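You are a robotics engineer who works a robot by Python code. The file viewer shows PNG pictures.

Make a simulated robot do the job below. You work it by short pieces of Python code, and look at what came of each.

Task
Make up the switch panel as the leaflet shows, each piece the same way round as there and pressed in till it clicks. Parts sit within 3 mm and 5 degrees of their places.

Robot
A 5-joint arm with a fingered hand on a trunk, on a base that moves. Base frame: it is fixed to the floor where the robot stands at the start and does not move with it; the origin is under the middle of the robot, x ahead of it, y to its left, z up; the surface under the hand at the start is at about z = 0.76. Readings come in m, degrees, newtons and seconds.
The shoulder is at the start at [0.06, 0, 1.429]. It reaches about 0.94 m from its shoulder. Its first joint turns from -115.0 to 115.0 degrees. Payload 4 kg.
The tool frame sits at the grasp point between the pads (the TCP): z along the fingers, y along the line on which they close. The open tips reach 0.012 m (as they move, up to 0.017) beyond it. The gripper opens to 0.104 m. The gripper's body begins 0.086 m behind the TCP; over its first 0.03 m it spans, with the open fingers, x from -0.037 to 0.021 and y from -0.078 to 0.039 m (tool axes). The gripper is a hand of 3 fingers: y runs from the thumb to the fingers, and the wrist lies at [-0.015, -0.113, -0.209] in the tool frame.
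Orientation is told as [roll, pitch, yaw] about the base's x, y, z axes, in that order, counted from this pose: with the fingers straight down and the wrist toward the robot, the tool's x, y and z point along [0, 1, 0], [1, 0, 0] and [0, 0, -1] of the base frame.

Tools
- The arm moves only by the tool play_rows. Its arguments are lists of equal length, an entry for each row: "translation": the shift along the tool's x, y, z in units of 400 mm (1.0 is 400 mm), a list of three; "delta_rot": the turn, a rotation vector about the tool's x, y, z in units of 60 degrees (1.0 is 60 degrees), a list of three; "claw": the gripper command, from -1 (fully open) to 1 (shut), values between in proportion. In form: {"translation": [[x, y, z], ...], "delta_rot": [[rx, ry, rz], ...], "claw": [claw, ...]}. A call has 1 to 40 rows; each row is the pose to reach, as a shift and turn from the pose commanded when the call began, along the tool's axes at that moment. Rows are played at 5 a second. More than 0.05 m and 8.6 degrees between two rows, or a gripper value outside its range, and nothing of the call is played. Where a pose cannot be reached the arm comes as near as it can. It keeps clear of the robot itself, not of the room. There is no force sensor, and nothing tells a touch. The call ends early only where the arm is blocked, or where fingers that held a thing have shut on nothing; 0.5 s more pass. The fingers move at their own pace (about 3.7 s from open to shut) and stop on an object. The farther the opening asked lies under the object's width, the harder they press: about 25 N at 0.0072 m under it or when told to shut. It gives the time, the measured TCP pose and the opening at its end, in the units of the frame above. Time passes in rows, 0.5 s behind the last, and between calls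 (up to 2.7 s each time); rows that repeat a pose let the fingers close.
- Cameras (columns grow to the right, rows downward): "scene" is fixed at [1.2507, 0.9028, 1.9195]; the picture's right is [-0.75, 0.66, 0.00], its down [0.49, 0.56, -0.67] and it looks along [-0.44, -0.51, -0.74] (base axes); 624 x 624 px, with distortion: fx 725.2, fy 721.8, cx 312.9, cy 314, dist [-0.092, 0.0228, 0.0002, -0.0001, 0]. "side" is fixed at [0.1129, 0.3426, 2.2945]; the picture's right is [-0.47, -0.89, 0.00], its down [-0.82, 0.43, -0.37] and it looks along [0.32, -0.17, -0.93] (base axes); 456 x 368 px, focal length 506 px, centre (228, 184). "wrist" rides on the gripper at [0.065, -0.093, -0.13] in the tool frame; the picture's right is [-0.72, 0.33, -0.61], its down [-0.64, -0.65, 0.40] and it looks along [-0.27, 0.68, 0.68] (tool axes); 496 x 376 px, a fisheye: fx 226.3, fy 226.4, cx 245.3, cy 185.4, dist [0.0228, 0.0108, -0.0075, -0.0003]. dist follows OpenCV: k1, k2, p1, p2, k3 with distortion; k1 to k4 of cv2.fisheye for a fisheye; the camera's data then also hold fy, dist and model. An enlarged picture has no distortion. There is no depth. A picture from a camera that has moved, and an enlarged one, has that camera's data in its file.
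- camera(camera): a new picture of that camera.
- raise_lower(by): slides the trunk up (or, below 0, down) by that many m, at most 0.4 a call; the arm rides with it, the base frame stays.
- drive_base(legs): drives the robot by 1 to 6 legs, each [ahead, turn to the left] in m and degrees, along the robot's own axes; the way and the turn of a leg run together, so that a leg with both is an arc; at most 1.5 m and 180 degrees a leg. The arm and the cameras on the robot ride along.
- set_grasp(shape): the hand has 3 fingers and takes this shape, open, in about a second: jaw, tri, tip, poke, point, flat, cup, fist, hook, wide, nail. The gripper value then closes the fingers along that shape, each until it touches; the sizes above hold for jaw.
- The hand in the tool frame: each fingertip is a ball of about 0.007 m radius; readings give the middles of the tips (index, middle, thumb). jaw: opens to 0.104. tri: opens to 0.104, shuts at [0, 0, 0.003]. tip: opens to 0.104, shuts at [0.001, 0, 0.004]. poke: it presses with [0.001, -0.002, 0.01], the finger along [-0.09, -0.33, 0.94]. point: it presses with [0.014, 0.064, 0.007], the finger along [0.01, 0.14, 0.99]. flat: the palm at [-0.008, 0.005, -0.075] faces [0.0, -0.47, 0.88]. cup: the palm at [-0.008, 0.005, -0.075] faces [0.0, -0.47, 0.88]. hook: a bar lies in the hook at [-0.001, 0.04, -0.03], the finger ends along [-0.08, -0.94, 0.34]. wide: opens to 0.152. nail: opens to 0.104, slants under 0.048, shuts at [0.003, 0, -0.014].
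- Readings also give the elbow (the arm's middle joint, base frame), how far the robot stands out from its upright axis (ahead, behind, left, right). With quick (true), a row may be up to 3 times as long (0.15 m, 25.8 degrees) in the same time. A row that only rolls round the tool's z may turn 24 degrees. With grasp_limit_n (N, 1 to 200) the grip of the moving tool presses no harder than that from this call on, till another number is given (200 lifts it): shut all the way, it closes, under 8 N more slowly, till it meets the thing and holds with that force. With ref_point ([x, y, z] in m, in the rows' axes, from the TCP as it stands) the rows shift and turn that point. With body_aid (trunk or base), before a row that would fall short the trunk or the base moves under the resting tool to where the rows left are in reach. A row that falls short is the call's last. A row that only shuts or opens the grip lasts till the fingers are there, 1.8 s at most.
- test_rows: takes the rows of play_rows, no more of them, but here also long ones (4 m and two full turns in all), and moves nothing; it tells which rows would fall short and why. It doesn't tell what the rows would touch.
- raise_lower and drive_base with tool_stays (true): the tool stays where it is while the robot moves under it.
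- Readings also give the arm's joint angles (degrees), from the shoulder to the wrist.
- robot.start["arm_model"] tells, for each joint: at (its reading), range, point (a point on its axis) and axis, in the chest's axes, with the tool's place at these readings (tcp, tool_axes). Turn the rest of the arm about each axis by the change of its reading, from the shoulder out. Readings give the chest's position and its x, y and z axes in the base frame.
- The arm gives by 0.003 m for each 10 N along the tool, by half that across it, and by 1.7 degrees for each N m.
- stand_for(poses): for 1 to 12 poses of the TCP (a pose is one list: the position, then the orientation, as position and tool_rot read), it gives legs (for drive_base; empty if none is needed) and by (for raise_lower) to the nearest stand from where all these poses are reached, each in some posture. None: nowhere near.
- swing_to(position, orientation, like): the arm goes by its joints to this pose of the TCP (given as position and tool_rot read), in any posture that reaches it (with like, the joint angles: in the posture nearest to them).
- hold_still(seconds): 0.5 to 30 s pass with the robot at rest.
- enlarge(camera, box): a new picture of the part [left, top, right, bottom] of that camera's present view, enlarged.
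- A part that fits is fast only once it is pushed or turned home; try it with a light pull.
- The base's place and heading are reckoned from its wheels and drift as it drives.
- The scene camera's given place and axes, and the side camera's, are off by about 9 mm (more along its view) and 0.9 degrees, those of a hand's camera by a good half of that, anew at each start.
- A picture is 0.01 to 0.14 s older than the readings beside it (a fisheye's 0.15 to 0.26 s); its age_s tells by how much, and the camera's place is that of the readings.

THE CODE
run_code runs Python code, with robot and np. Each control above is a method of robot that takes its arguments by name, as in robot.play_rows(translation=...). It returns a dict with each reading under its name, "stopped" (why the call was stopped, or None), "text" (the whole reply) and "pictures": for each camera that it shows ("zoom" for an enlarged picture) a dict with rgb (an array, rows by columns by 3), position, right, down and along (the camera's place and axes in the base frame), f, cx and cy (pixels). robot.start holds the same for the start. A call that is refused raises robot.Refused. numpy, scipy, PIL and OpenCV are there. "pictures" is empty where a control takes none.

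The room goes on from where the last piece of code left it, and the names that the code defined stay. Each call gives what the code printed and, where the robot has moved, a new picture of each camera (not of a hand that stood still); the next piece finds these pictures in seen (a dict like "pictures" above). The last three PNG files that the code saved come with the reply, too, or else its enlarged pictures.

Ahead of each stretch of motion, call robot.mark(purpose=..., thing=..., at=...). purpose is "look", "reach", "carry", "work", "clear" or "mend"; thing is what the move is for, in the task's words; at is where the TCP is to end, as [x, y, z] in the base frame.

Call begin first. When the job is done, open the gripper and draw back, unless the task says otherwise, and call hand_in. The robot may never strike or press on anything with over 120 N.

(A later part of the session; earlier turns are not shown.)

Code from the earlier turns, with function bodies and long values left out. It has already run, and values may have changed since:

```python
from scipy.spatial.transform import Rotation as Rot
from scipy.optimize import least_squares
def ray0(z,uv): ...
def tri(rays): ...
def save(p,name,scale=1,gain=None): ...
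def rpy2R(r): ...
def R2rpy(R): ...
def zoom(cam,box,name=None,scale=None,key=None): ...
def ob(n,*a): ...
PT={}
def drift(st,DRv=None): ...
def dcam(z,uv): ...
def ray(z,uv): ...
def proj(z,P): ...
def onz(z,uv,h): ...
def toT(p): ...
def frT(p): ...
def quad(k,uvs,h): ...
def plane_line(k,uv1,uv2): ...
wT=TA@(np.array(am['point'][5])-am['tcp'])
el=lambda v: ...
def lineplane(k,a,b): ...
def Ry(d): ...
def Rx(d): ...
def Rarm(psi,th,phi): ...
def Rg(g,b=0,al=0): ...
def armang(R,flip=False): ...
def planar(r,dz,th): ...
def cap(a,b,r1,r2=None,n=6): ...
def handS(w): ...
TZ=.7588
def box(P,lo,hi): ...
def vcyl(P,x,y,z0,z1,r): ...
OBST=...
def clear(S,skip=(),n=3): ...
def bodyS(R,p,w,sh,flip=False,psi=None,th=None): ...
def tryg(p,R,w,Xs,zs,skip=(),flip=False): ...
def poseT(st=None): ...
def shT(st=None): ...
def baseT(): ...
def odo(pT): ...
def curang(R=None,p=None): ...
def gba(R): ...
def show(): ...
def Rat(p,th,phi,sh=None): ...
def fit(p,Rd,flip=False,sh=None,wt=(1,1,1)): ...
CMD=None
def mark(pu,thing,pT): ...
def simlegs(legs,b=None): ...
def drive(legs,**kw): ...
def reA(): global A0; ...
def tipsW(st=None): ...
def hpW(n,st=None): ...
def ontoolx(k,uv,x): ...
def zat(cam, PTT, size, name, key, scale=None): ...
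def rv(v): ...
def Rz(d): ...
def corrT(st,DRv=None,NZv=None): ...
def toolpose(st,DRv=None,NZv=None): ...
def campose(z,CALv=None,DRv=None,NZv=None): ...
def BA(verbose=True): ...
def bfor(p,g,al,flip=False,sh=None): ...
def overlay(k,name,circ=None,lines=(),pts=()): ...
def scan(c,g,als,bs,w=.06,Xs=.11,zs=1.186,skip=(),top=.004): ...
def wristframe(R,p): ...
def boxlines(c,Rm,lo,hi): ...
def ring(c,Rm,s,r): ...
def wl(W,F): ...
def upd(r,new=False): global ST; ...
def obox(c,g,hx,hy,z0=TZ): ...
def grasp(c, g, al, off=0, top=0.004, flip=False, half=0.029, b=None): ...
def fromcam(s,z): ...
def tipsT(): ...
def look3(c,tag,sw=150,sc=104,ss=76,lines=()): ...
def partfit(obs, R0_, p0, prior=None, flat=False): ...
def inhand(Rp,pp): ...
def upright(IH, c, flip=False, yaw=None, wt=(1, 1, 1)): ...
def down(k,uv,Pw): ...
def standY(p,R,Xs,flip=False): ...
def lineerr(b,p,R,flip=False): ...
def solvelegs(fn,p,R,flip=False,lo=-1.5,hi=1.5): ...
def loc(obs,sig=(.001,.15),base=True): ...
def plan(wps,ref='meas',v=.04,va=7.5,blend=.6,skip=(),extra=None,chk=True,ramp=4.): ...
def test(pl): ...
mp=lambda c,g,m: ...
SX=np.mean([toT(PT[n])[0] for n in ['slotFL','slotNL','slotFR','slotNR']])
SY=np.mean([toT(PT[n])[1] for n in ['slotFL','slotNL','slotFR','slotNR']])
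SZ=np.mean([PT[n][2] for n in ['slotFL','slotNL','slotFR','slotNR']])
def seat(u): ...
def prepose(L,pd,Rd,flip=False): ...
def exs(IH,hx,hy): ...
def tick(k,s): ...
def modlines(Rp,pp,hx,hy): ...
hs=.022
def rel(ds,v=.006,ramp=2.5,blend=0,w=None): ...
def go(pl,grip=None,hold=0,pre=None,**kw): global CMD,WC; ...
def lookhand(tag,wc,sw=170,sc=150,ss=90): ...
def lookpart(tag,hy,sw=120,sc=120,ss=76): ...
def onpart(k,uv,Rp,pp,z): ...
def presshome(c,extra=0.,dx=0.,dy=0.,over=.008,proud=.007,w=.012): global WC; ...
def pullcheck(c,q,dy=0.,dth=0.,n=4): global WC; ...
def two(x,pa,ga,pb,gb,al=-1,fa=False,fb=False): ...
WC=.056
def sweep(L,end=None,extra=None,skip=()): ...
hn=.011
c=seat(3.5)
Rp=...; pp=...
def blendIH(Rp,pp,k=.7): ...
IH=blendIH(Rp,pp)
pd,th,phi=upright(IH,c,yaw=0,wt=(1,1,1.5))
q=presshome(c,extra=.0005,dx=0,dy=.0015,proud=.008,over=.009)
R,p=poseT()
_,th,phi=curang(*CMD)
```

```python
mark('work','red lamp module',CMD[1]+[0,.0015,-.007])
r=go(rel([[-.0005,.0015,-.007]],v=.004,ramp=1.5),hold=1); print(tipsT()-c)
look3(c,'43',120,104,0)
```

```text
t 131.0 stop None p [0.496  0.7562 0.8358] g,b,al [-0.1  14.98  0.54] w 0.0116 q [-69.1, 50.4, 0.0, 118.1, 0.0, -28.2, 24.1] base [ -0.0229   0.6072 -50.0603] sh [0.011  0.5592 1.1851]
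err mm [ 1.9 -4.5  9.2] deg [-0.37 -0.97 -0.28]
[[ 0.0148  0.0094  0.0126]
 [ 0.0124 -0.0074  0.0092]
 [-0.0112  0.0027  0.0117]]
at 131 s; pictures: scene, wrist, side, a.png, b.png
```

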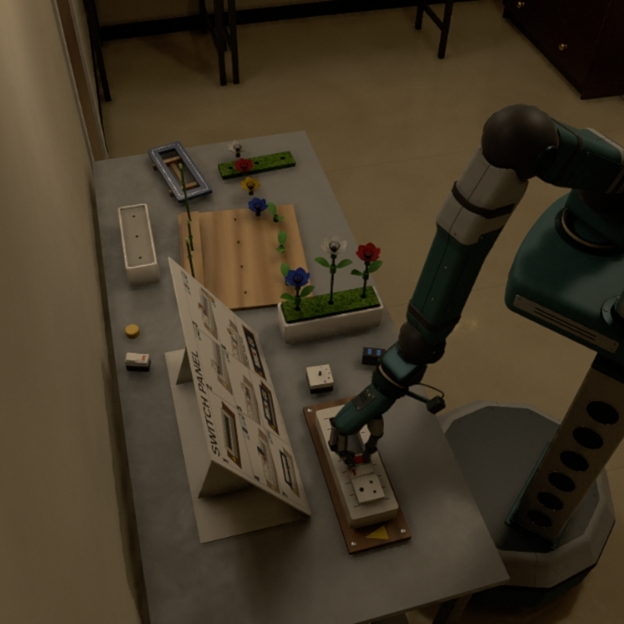

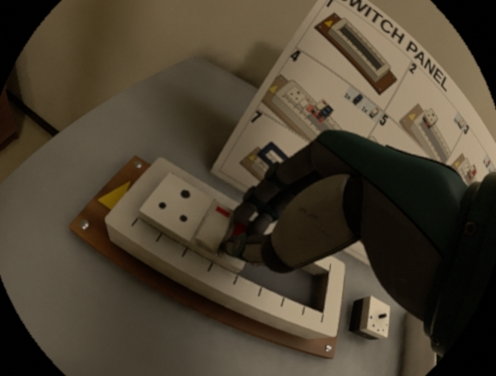

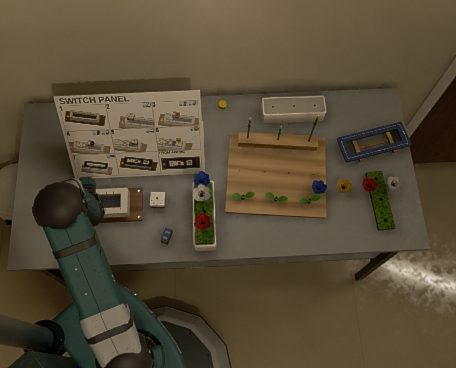

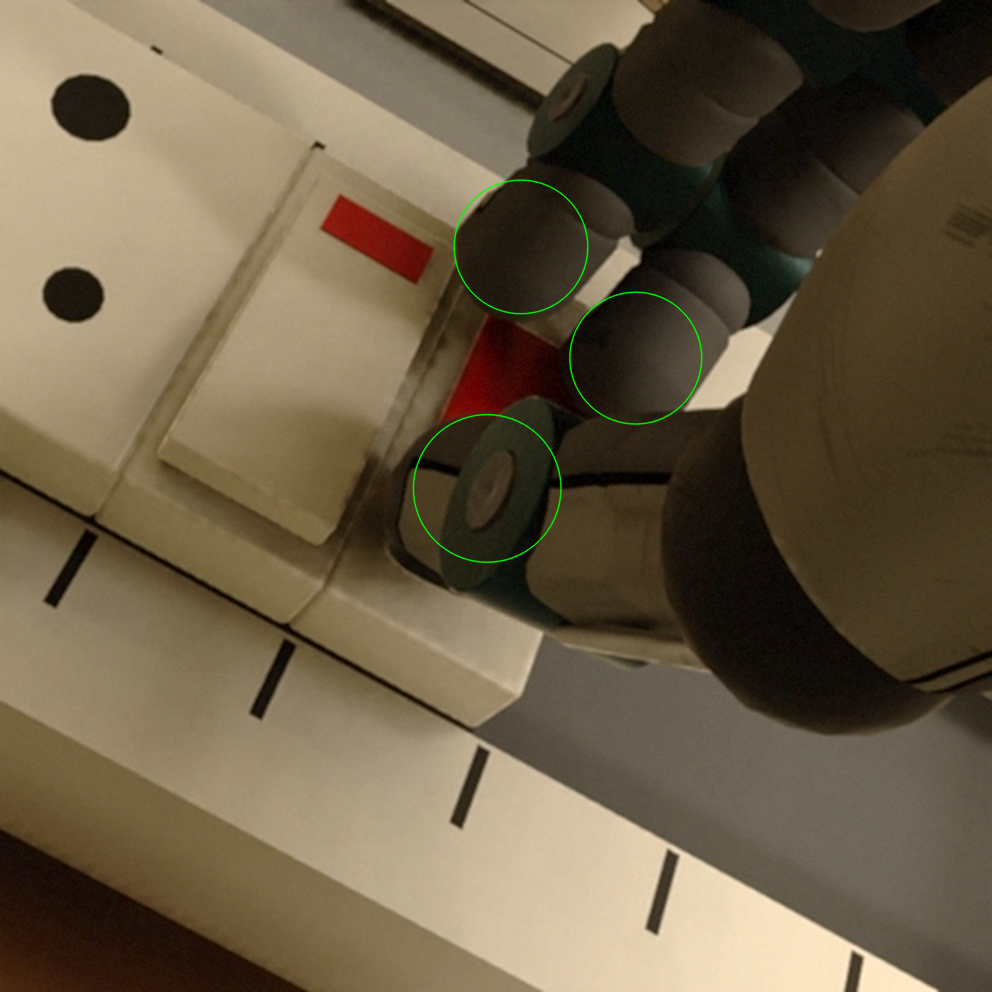

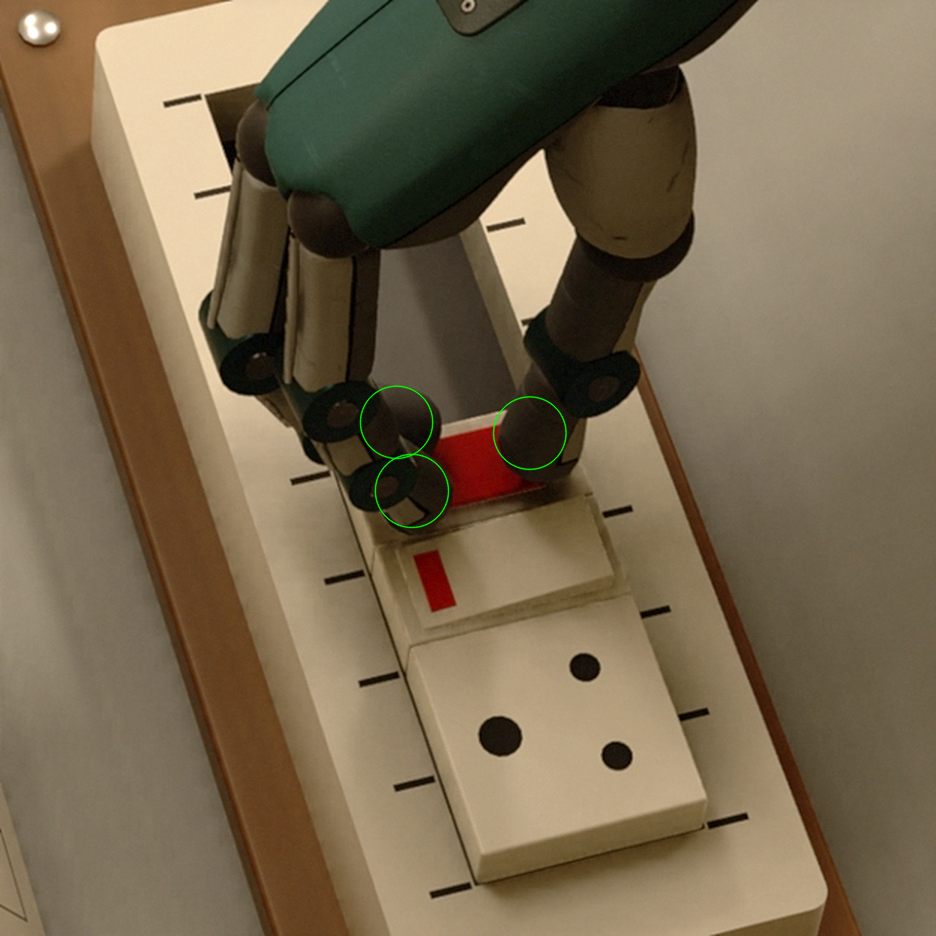

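```python
pullcheck(c,q+[0,.002,.001],dy=.002,dth=1.8)
look3(c,'44',120,0,0)
```

```text
t 132.2 stop stopped in row 3: the held thing left the tool; the commanded pose is now the measured one p [0.4938 0.7553 0.8414] g,b,al [-0.2  14.83  0.17] w 0.0118 q [-69.0, 49.0, 0.0, 119.3, 0.0, -27.7, 24.2] base [ -0.0229   0.6072 -49.9603] sh [0.0128 0.56   1.1849]
err mm [-0.4 -2.   0.1] deg [-0.4  -0.56  0.01]
Traceback (most recent call last):
  File "code75", line 2, in <module>
    pullcheck(c,q+[0,.002,.001],dy=.002,dth=1.8)
    ~~~~~~~~~^^^^^^^^^^^^^^^^^^^^^^^^^^^^^^^^^^^
  File "code64", line 7, in pullcheck
    go(plan([[*(q+[0,0,.004]),th,phi,WC]],ref='cmd',v=.015,ramp=1.5,chk=False),grip=.053)
    ~~^^^^^^^^^^^^^^^^^^^^^^^^^^^^^^^^^^^^^^^^^^^^^^^^^^^^^^^^^^^^^^^^^^^^^^^^^^^^^^^^^^^
  File "code54", line 12, in go
    if r['stopped']: raise RuntimeError(r['text'])
                     ^^^^^^^^^^^^^^^^^^^^^^^^^^^^^
RuntimeError: time_s: 132.2
position: [0.7738, 0.4782, 0.8415]
tool_rot: [15.0, 0.2, -24.9]
gripper_width: 0.0118
shape: jaw
fingertips: [[0.0062, 0.0127, 0.0034], [-0.0122, 0.0223, 0.0079], [-0.0004, -0.0133, 0.0023]]
joint angles: [-69.0, 49.0, 0.0, 119.3, 0.0, -27.7, 24.2]
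elbow: [0.5351, 0.476, 1.3805]
joints allow a turn about the tool's z of: [0.0, 0.0]
trunk travel left (down, up): [-0.699, 0.291]
robot x, y, heading: [0.2426, 0.5597, -74.7]
stands out: [0.286, 0.286, 0.531, 0.326]
chest position: [0.2395, 0.5598, 1.1849]
chest axes: [[0.2615, -0.9652, 0.0], [0.9652, 0.2615, -0.0001], [0.0, 0.0, 1.0]]
stopped in row 3: the held thing left the tool; the commanded pose is now the measured one
at 132 s; pictures: scene, wrist, side
```

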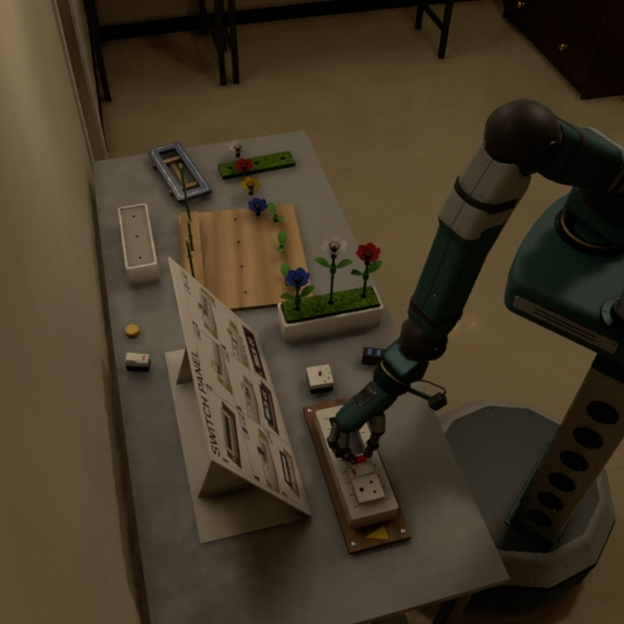

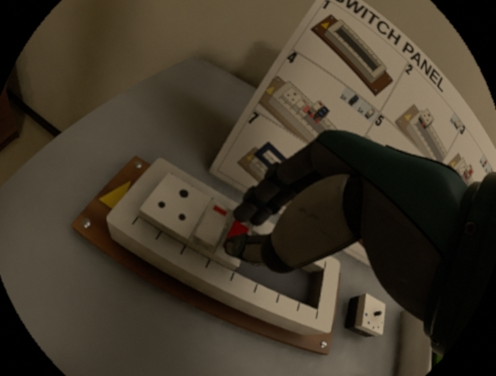

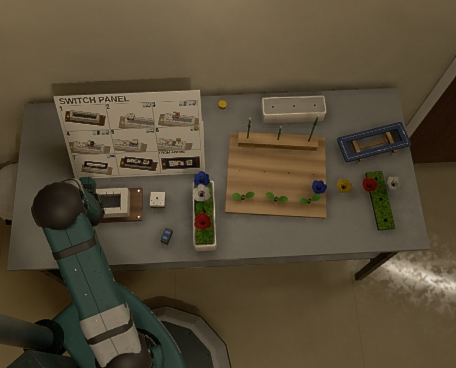

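```python
CMD=poseT()
def pullcheck(c,q=None,dy=0.,dth=0.,n=4,half=.029,wo=.053,zrim=None):
    global WC
    _,th,phi=curang(*CMD); Rn,_=Rat(CMD[1],th+dth,phi)
    tp=np.array([[.0062,half,.004],[-.011,half,.0038],[0,-half-.001,.0035]])@Rn.T; low=(tp[:,2]-[.0073,.0073,.0083]).min(); m=((tp[0]+tp[1])/2+tp[2])/2
    g_=np.array([c[0]-m[0],c[1]-m[1]+dy,(zrim or SZ)+.0008-low])
    if q is not None: go(plan([[*(q+[0,0,.005]),th,phi,WC+.012]],ref='cmd',v=.015,ramp=1.5,chk=False),grip=wo)
    pre=None if WC==wo else wo; WC=wo
    go(plan([[*g_,th+dth,phi,wo]],ref='cmd',v=.012,ramp=2,chk=False),pre=pre,grip=wo-.017,grasp_limit_n=n); print('tips',tipsT()-c)
    go(rel([[0,0,.003]],v=.002,ramp=1),hold=1)
pullcheck(c,None,dy=.002,dth=1.5)
look3(c,'44',120,0,0)
```

```text
t 134.5 stop None p [0.4956 0.7559 0.8238] g,b,al [-0.23 15.38  1.69] w 0.042 q [-69.1, 52.6, 0.0, 118.1, 0.0, -31.7, 24.3] base [ -0.0229   0.6072 -50.0603] sh [0.0125 0.5598 1.185 ]
err mm [1.2 0.1 0.2] deg [-0.27 -0.21 -0.15]
tips [[ 0.029   0.0087  0.0008]
 [ 0.0309 -0.0076 -0.0025]
 [-0.0277  0.0029 -0.0021]]
t 135.4 stop None p [0.4944 0.755  0.8248] g,b,al [-0.23 15.35  1.55] w 0.042 q [-69.0, 52.2, 0.0, 118.6, 0.0, -31.6, 24.3] base [ -0.0229   0.6072 -49.9603] sh [0.0127 0.5615 1.1856]
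err mm [-0.  -0.9 -1.7] deg [-0.29 -0.07 -0.15]
at 135 s; pictures: scene, wrist, side, a.png
```

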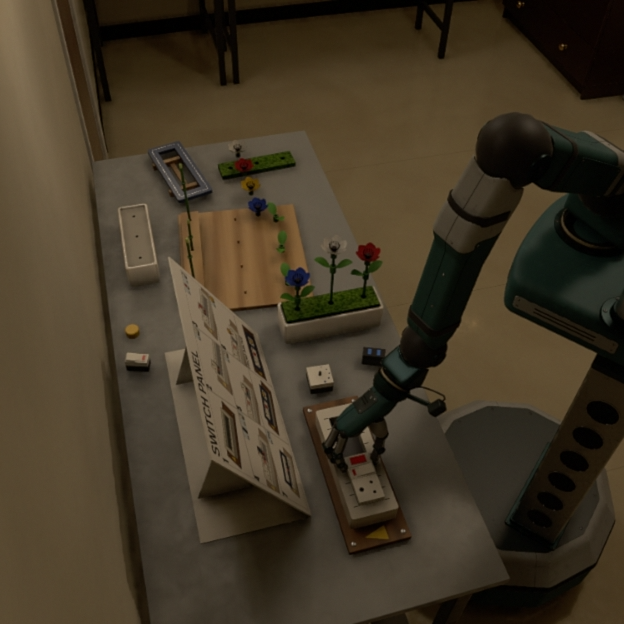

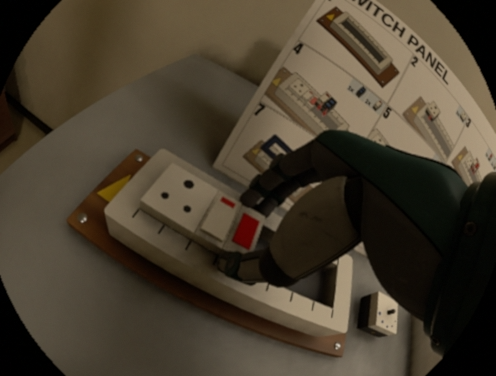

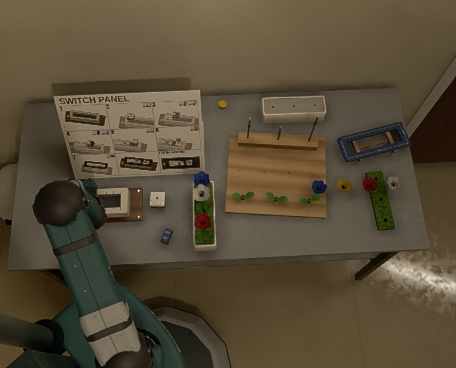

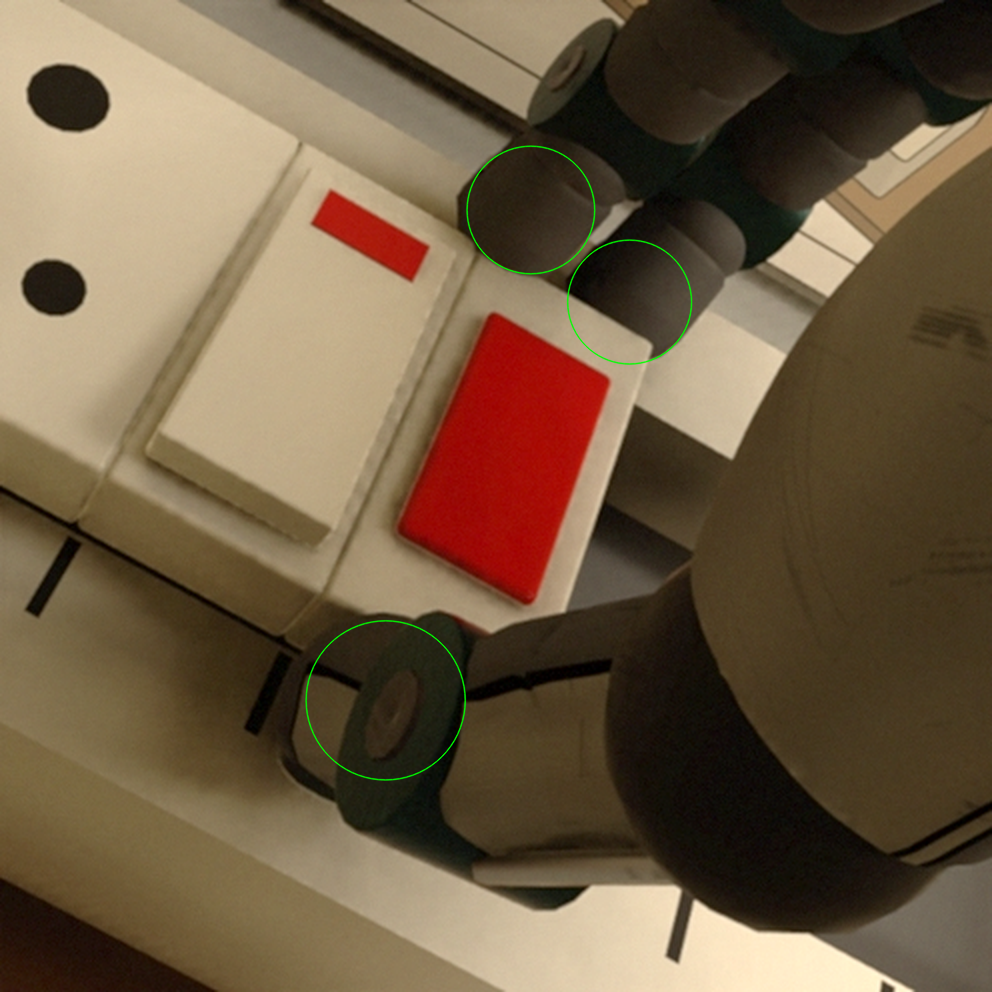

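```python
OBST['socket']=lambda P:box(P,[SX-hs,SY+.09-.0225*4,TZ],[SX+hs,SY+.09,SZ+.016])
P4=np.array([toT(PT['swA%d'%i]) for i in (1,2,3,4)]); SWA=P4.mean(0); e=P4[2]+P4[3]-P4[0]-P4[1]; gA=np.degrees(np.arctan2(e[1],e[0])); print(SWA,gA)
LT=toT(PT['leafTR']); LB=toT(PT['leafBL']); print(LT,LB,toT(PT['leafTL']),toT(PT['leafbaseR']),toT(PT['stem1']))
zat('scene',SWA,104,None,'t'); overlay('t','a.png',lines=modlines(Rz(gA),SWA,hs,hn)[1:2])
OBST['swA']=obox(SWA+[0,0,.003],gA,hs,hn)
def pname(i): return ['index','middle','thumb','palm','wrist','stalk','cam','cable','arm'][int(np.searchsorted([13,26,37,43,49,55,56,57],i,side='right'))]
for al in (4,0,-3):
  for b in (24,27,30,33,36,40):
    p=SWA.copy(); R=Rg(gA,b,al); tp=np.array([[.0064,.029,.0044],[-.0109,.029,.0038],[0,-.03,.0037]])@R.T
    p[2]=SWA[2]-.004-tp[:,2].max(); psi,th,phi=armang(R); W=p+R@wT; sh=W-Rz(psi)[:,0]*.63; sh[2]=1.186
    S,j=bodyS(R,p,.058,sh); d=OBST['leaflet'](S[:,:3])-S[:,3]; o={}
    for i in np.argsort(d): o.setdefault(pname(i),round(d[i]*1000))
    Rf=Rz(180-gA)@R; ps2,th2,ph2=armang(Rf,True)
    print(al,b,np.round((tp[:,2]+p[2]-SWA[2])*1000),'psi %.1f th %.1f'%(psi,th),sh[:2],list(o.items())[:3],clear(S,('leaflet','swA','table'),2),'cam',S[55,:3],'| place %.1f %.1f %.1f'%(ps2,th2,ph2))
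```

```text
[0.8378 0.4123 0.7917] -17.31387589266331
[0.7405 0.3899 1.0243] [0.5909 0.8089 0.7651] [0.7413 0.8099 1.0242] [0.7831 0.3894 0.7627] [0.6972 0.2428 0.9266]
4 24 [ -4. -10. -10.] psi 9.2 th 46.7 [0.0661 0.2547] [('wrist', -10), ('arm', -9), ('cam', 5)] [(0, 'gusset'), (15, 'wall')] cam [0.7279 0.4489 0.9391] | place 26.5 -46.7 -146.1
4 27 [ -4. -11. -10.] psi 11.8 th 48.1 [0.0689 0.2169] [('wrist', -2), ('arm', 0), ('cam', 3)] [(8, 'gusset'), (15, 'wall')] cam [0.7254 0.4409 0.9386] | place 29.1 -48.1 -142.5
4 30 [ -4. -12. -11.] psi 14.3 th 49.6 [0.0726 0.1815] [('cam', 1), ('cable', 3), ('wrist', 6)] [(15, 'wall'), (16, 'gusset')] cam [0.7229 0.4329 0.9377] | place 31.6 -49.6 -139.1
4 33 [ -4. -13. -11.] psi 16.6 th 51.2 [0.0771 0.1486] [('cam', 0), ('cable', 2), ('stalk', 13)] [(16, 'wall'), (24, 'gusset')] cam [0.7205 0.425  0.9363] | place 33.9 -51.2 -135.8
4 36 [ -4. -14. -11.] psi 18.7 th 52.9 [0.0821 0.1181] [('cam', -1), ('cable', 2), ('stalk', 12)] [(16, 'wall'), (32, 'gusset')] cam [0.7182 0.4171 0.9345] | place 36.0 -52.9 -132.7
4 40 [ -4. -15. -12.] psi 21.3 th 55.4 [0.0892 0.0809] [('cam', -3), ('cable', 6), ('stalk', 11)] [(16, 'wall'), (22, 'stem1')] cam [0.7151 0.4067 0.9314] | place 38.6 -55.4 -128.8
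0 24 [ -4. -10.  -6.] psi 11.0 th 43.1 [0.0817 0.231 ] [('arm', -7), ('wrist', -7), ('cam', 9)] [(3, 'gusset'), (12, 'wall')] cam [0.7382 0.4456 0.9489] | place 28.4 -43.1 -143.5
0 27 [ -4. -11.  -6.] psi 13.7 th 44.6 [0.0852 0.1927] [('wrist', 2), ('arm', 2), ('cam', 7)] [(11, 'gusset'), (13, 'wall')] cam [0.7358 0.4377 0.9484] | place 31.1 -44.6 -139.8
0 30 [ -4. -12.  -7.] psi 16.2 th 46.2 [0.0896 0.1574] [('cam', 5), ('cable', 7), ('wrist', 10)] [(13, 'wall'), (19, 'gusset')] cam [0.7333 0.4297 0.9474] | place 33.6 -46.2 -136.2
0 33 [ -4. -13.  -7.] psi 18.5 th 47.9 [0.0945 0.1248] [('cam', 4), ('cable', 7), ('stalk', 18)] [(14, 'wall'), (27, 'gusset')] cam [0.7308 0.4218 0.946 ] | place 35.9 -47.9 -132.8
0 36 [ -4. -14.  -7.] psi 20.6 th 49.8 [0.0996 0.0949] [('cam', 2), ('cable', 6), ('stalk', 16)] [(14, 'wall'), (28, 'stem1')] cam [0.7284 0.4139 0.9442] | place 38.0 -49.8 -129.6
0 40 [ -4. -15.  -8.] psi 23.1 th 52.3 [0.1067 0.0589] [('cam', 1), ('cable', 11), ('stalk', 15)] [(15, 'wall'), (17, 'stem1')] cam [0.7251 0.4035 0.9411] | place 40.5 -52.3 -125.7
-3 24 [ -5. -12.  -4.] psi 12.7 th 40.5 [0.0948 0.2104] [('arm', -5), ('wrist', -4), ('cam', 13)] [(6, 'gusset'), (11, 'wall')] cam [0.7464 0.4431 0.9545] | place 30.0 -40.5 -141.3
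-3 27 [ -5. -12.  -4.] psi 15.4 th 42.1 [0.099 0.172] [('arm', 4), ('wrist', 5), ('cam', 11)] [(11, 'wall'), (14, 'gusset')] cam [0.7439 0.4351 0.9544] | place 32.7 -42.1 -137.4
-3 30 [ -4. -13.  -4.] psi 17.9 th 43.8 [0.1039 0.1368] [('cam', 9), ('cable', 12), ('arm', 12)] [(12, 'wall'), (22, 'gusset')] cam [0.7414 0.4272 0.9537] | place 35.3 -43.8 -133.8
-3 33 [ -4. -13.  -4.] psi 20.2 th 45.5 [0.1091 0.1047] [('cam', 7), ('cable', 11), ('wrist', 21)] [(13, 'wall'), (30, 'gusset')] cam [0.7388 0.4193 0.9526] | place 37.5 -45.5 -130.4
-3 36 [ -4. -14.  -4.] psi 22.3 th 47.4 [0.1145 0.0754] [('cam', 6), ('cable', 11), ('stalk', 20)] [(13, 'wall'), (28, 'stem1')] cam [0.7363 0.4114 0.951 ] | place 39.6 -47.4 -127.1
-3 40 [ -4. -15.  -4.] psi 24.7 th 50.0 [0.1215 0.0405] [('cam', 5), ('cable', 15), ('stalk', 18)] [(14, 'wall'), (15, 'stem1')] cam [0.733  0.4011 0.9479] | place 42.1 -50.0 -123.1
at 135 s; pictures: a.png
```

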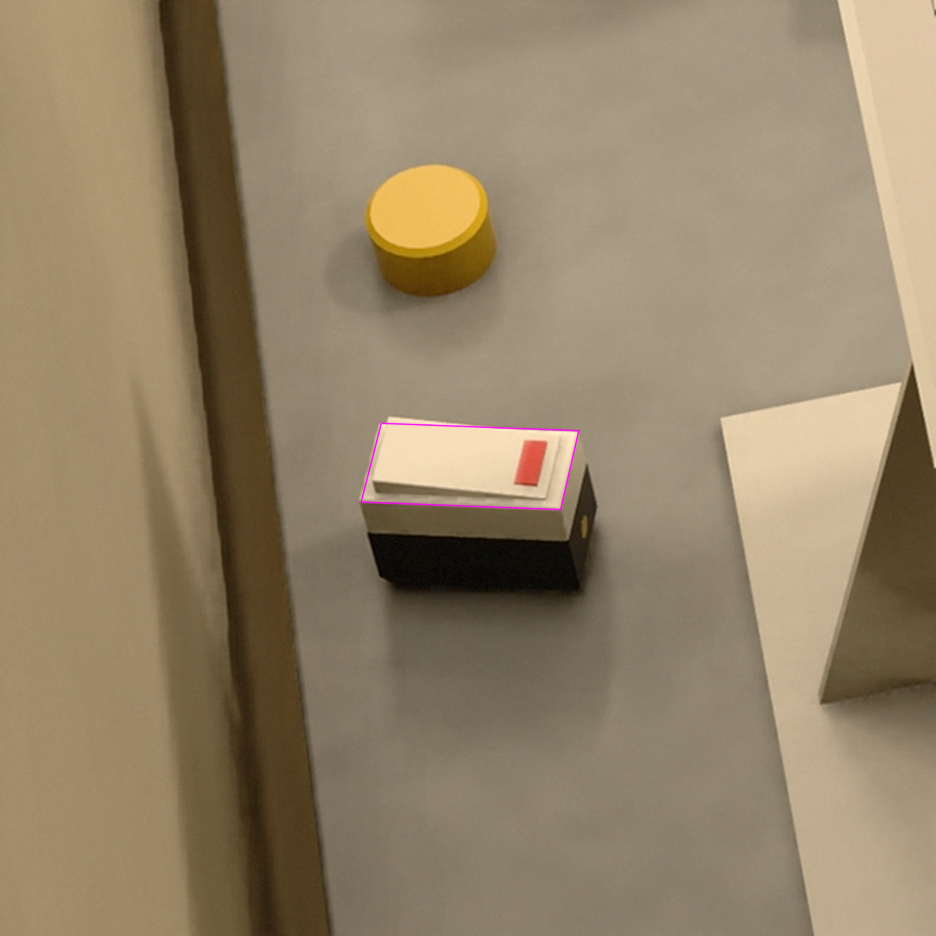

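```python
Rd=Rg(gA,31.5,-3); L=solvelegs(lambda x:[[.06,-36],[x,0],[.07,43]],SWA,Rd)
_,th1,phi1=armang(Rd); R,p=poseT(); _,th,phi=curang(); WC=.056
pl=plan([[*(p+[0,0,.07]),th,phi,.06],[.52,.70,1.06,th1,phi1,.06]],skip=('socket','housing'),blend=1); assert test(pl) and sweep(L,pl['end'])>25
mark('reach','rocker switch module',SWA); r=go(pl,pre=.056,grasp_limit_n=15); r=drive(L)
lookhand('45',SWA,0,110,76)
```

```text
legs [[0.06, -36.0], [0.334, 0.0], [0.07, 43.0]] 
 [[ -0.0007   0.5525 -85.9603]
 [  0.0228   0.2194 -85.9603]
 [  0.0523   0.1577 -42.9603]] r 0.6408814694002257 psi 19.112334095183346
9 rows; clearance [((57, 0), 'plate'), ((69, 0), 'table'), ((77, 0), 'gusset'), ((92, 1), 'leaflet')]
sweep [(59, 'flW'), (112, 'stem3'), (117, 'flB')]
t 138.5 stop None p [0.5205 0.7011 1.0613] g,b,al [-25.24  31.57  -2.97] w 0.0602 q [-61.6, 16.2, 0.0, 127.4, 0.0, -8.0, 48.4] base [ -0.0229   0.6072 -50.0603] sh [0.0123 0.5613 1.1857]
err mm [0.5 1.1 1.3] deg [ 0.06 -0.06 -0.12]
t 144.3 stop None p [0.582  0.3204 1.0622] g,b,al [-17.29  31.66  -3.38] w 0.0602 q [-61.6, 16.1, 0.0, 127.4, 0.0, -7.9, 48.4] base [  0.0496   0.1518 -41.9603] sh [0.0975 0.1106 1.1861]
c [[367.0, 258.0], [482.0, 169.0], [381.0, 250.0], [493.0, 162.0], [787.0, 167.0]]
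s [[580.0, 212.0], [601.0, 284.0], [674.0, 265.0], [697.0, 336.0], [242.0, 407.0]]
at 144 s; pictures: scene, wrist, side, b.png, c.png
```

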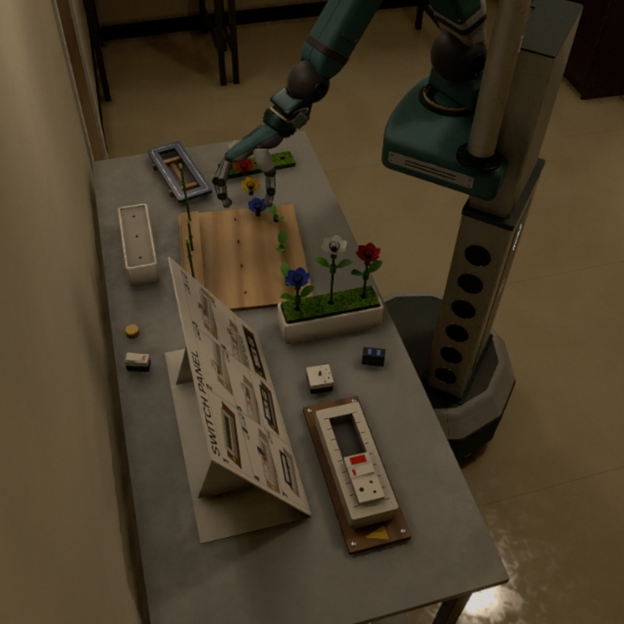

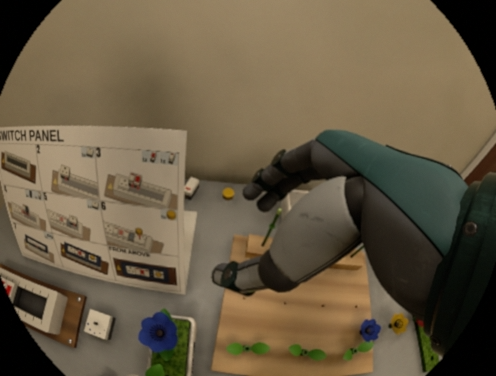

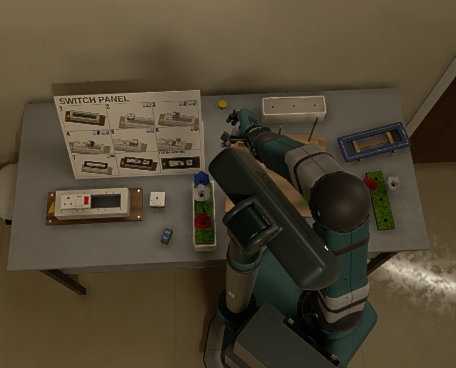

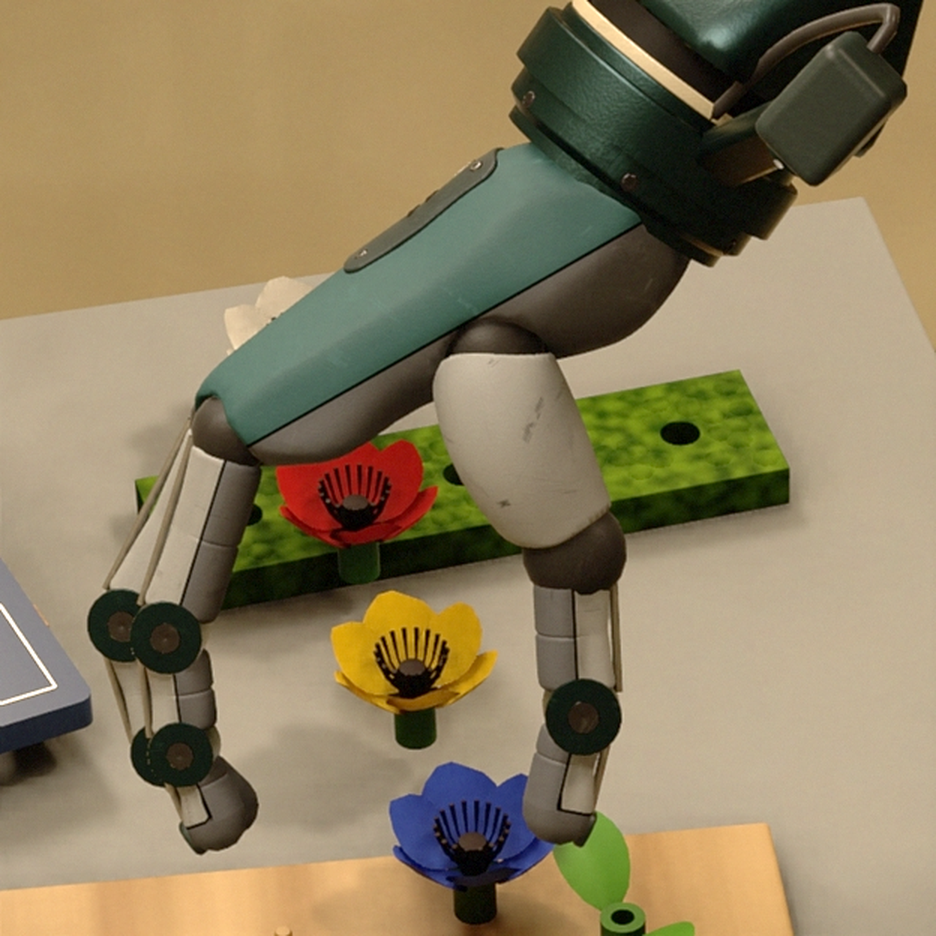

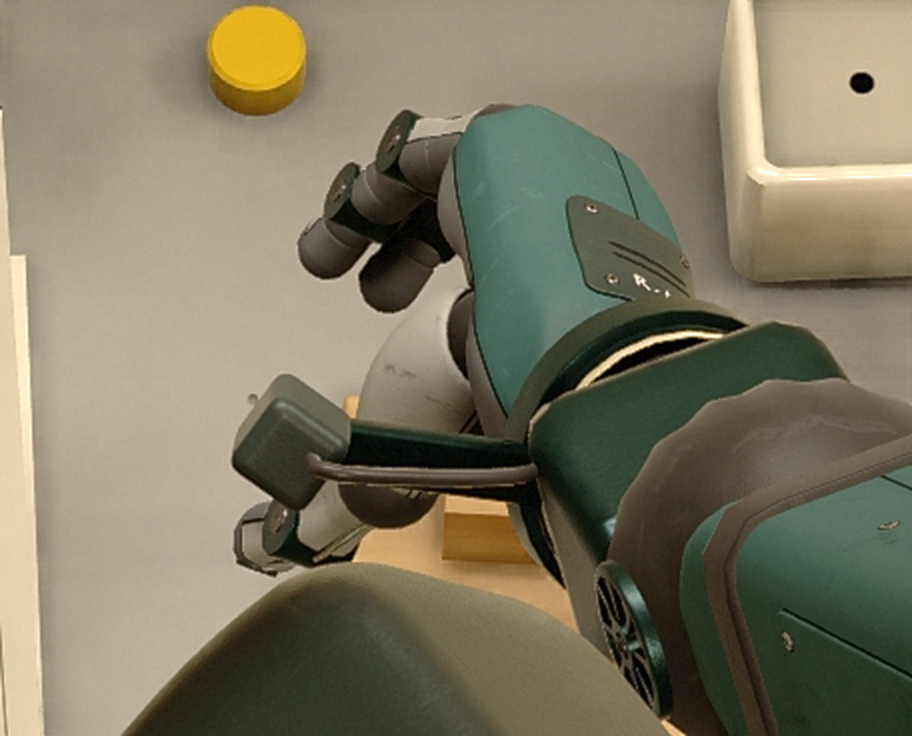

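```python
loc([('c45',(362,253),'sc1'),('c45',(476,165),'sc2'),('c45',(779,163),'led'),('s45',(591,209),'sc1'),('s45',(611,279),'sc2'),('s45',(685,262),'sc3'),('s45',(252,399),'led')],sig=(.002,.2))
R,p=poseT()
for v in [[('c45',(888,12)),('s45',(330,470))],[('c45',(800,25)),('s45',(470,476))],[('c45',(832,108)),('s45',(292,440))]]:
    w,e=tri([ray(*o) for o in v]); print((toT(w)-p)@R,np.round(e,4))
pg,th,phi=grasp(SWA,gA,-3,top=.004)
sh=shT(); keys_=['leaflet','gusset','wall','stem1','stem2','knob','swA','pot']
def clr(q,w=.06):
    Rq,psi=Rat(q[:3],q[3],q[4],sh); S,j=bodyS(Rq,q[:3],w,sh,psi=psi,th=q[3]); d=np.array([(OBST[k](S[:,:3])-S[:,3]).min() for k in keys_]); W=q[:3]+Rq@wT-sh
    return np.r_[d,(.692-np.linalg.norm(W))+.02]
qg=np.r_[pg,th,phi]; q0=np.r_[.76,.29,1.0,th,phi]; sc_=np.array([.001,.001,.001,.5,.5]); want=np.array([.022,.02,.018,.022,.02,.012,.005,.02,.02])
init=np.array([qg+[-.01,-.09,.11,0,0],qg+[0,-.075,.035,0,0],qg+[0,-.035,.012,0,0]])
def f(x):
    K=np.vstack([q0,init+x.reshape(3,5)*sc_,qg]); D=np.vstack([np.linspace(K[i],K[i+1],6,endpoint=False) for i in range(4)])
    return np.r_[np.concatenate([np.maximum(want-clr(q),0)*1000 for q in D])**2/10,x*.05]
s=least_squares(f,np.zeros(15),max_nfev=25); K=init+s.x.reshape(3,5)*sc_; print(K-qg)
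KK=np.vstack([q0,K,qg]); print(keys_)
for q in np.vstack([np.linspace(KK[i],KK[i+1],3,endpoint=False) for i in range(4)]+[qg]): print(np.round(clr(q)*1000))
```

```text
res [0.2 0.1 0.2 0.1 0.3 0.1 0.2] drift [-0.0088  0.0024 -0.3649] nz [ 0.      0.     -0.0001  0.0189  0.0297 -0.0018] moved [ 0.0011 -0.0024 -0.0001]
t 144.3 stop None p [0.5831 0.318  1.0621] g,b,al [-17.67  31.65  -3.42] w 0.0602 q [-61.6, 16.1, 0.0, 127.4, 0.0, -7.9, 48.4] base [  0.0496   0.1529 -42.3382] sh [0.0973 0.1114 1.1861]
[ 0.0665 -0.1171 -0.1638] [0.0003 0.0003]
[ 0.0353 -0.0986 -0.1601] [0.0018 0.0018]
[ 0.068  -0.1052 -0.1458] [0.0003 0.0004]
b 31.9 th 44.9 phi 48.4 [-0.0011 -0.0004 -0.0011] tips [[30.0, 7.5, -4.2], [29.5, -7.5, -12.9], [-29.8, 1.8, -4.0]]
[[ -0.0094  -0.0933   0.1096   0.2083   0.9156]
 [  0.0062  -0.0721   0.0433  -1.3455  11.0353]
 [ -0.0046  -0.03    -0.0234 -12.0437  11.9048]]
['leaflet', 'gusset', 'wall', 'stem1', 'stem2', 'knob', 'swA', 'pot']
[ 74. 156.  96.  89. 178. 214. 233. 181. 184.]
[ 70. 146.  73.  81. 167. 176. 196. 156. 158.]
[ 78. 137.  50.  79. 149. 140. 158. 135. 130.]
[ 44. 125.  27.  56. 136. 106. 121. 120. 100.]
[ 29. 114.  23.  43. 128.  83.  99. 110.  89.]
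[ 21. 105.  19.  32. 121.  60.  77. 100.  77.]
[ 22.  99.  16.  21. 114.  38.  55.  92.  65.]
[ 21.  84.  18.  22. 120.  17.  33.  92.  50.]
[ 30.  69.  19.  27. 124.  10.  15.  97.  34.]
[ 36.  53.  22.  26. 125.   9.   5. 107.  17.]
[ 29.  44.  17.  32. 132.  20.   3. 120.  23.]
[ 20.  35.  14.  37. 138.  34.   2. 132.  29.]
[  9.  28.  11.  41. 142.  50.   4. 140.  33.]
at 144 s; pictures: none, as the robot has not moved
```

```python
_handS=handS
def handS(w): return np.vstack([_handS(w),[[.0665,-.117,-.164,.004],[.055,-.113,-.165,.004]]])
K=[qg+[-.0094,-.093,.11,0,1],qg+[.003,-.072,.046,-2.5,9],qg+[-.001,-.036,.006,-5,6]]
KK=np.vstack([q0,K,qg]); print(keys_)
for q in np.vstack([np.linspace(KK[i],KK[i+1],3,endpoint=False) for i in range(1,4)]+[qg]): print(np.round(clr(q)*1000))
pl=plan([[*q0,.06]]+[[*k,.06] for k in K],v=.03,va=5,blend=.4); print(test(pl))
```

```text
['leaflet', 'gusset', 'wall', 'stem1', 'stem2', 'knob', 'swA', 'pot']
[ 44. 125.  27.  57. 137. 107. 121. 121. 100.]
[ 29. 113.  23.  45. 130.  84. 100. 111.  89.]
[ 20. 104.  20.  35. 124.  62.  79. 102.  77.]
[ 19.  97.  17.  26. 119.  40.  58.  95.  65.]
[ 13.  84.  17.  25. 122.  28.  42.  99.  57.]
[ 12.  72.  16.  27. 126.  20.  26. 104.  48.]
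[ 14.  60.  16.  29. 129.  21.  12. 111.  39.]
[ 11.  49.  14.  32. 133.  30.   3. 123.  38.]
[  8.  38.  13.  36. 137.  40.   3. 133.  36.]
[  5.  28.  11.  41. 142.  50.   4. 140.  33.]
18 rows; clearance [((12, 14), 'leaflet'), ((12, 17), 'swA'), ((15, 17), 'table'), ((16, 15), 'wall')]
True
at 144 s; pictures: scene, wrist, side
```

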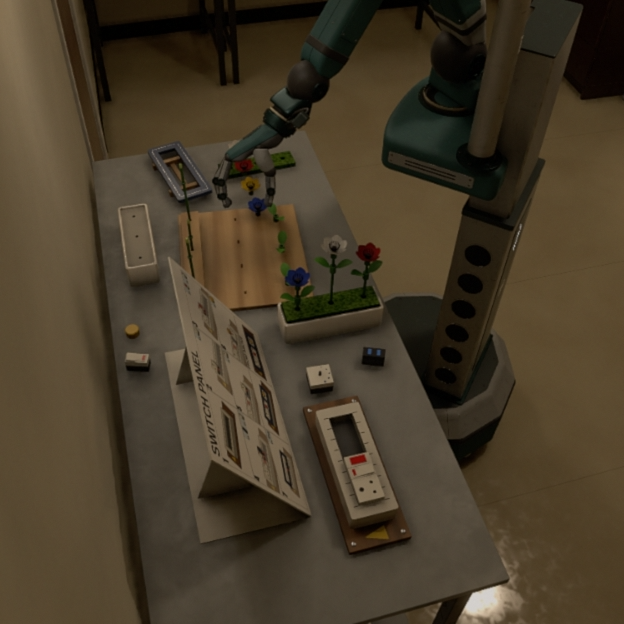

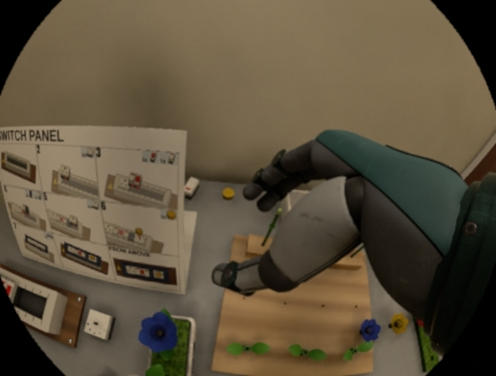

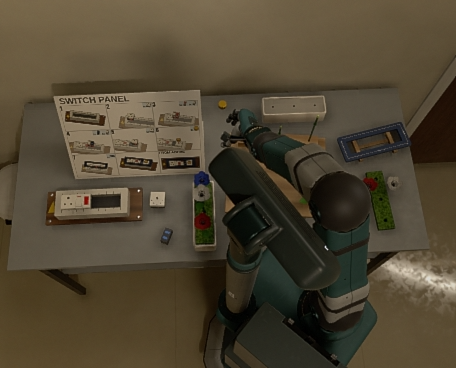

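```python
pl=plan([[*q0,.06]]+[[*k,.06] for k in K[:2]],v=.035,va=5,blend=.5); r=go(pl,hold=1)
zat('wrist',SWA+[0,-.03,0],150,'a.png','w46'); lookhand('46',SWA,0,110,76)
```

```text
14 rows; clearance [((17, 13), 'wall'), ((18, 11), 'leaflet'), ((26, 13), 'stem1'), ((110, 0), 'flW')]
t 147.6 stop None p [0.8415 0.3407 0.8345] g,b,al [-28.39  34.92  -8.72] w 0.0602 q [-56.8, 77.0, 0.0, 55.9, 0.0, 4.7, 57.1] base [  0.0496   0.1529 -42.3382] sh [0.0973 0.1115 1.1861]
err mm [-0.2  1.  -1. ] deg [-0.25 -0.07  0.32]
c [[379.0, 274.0], [476.0, 204.0], [430.0, 258.0], [525.0, 189.0], [608.0, 253.0]]
s [[576.0, 251.0], [577.0, 295.0], [642.0, 314.0], [644.0, 358.0], [267.0, 290.0]]
at 148 s; pictures: scene, wrist, side, a.png, b.png, c.png
```

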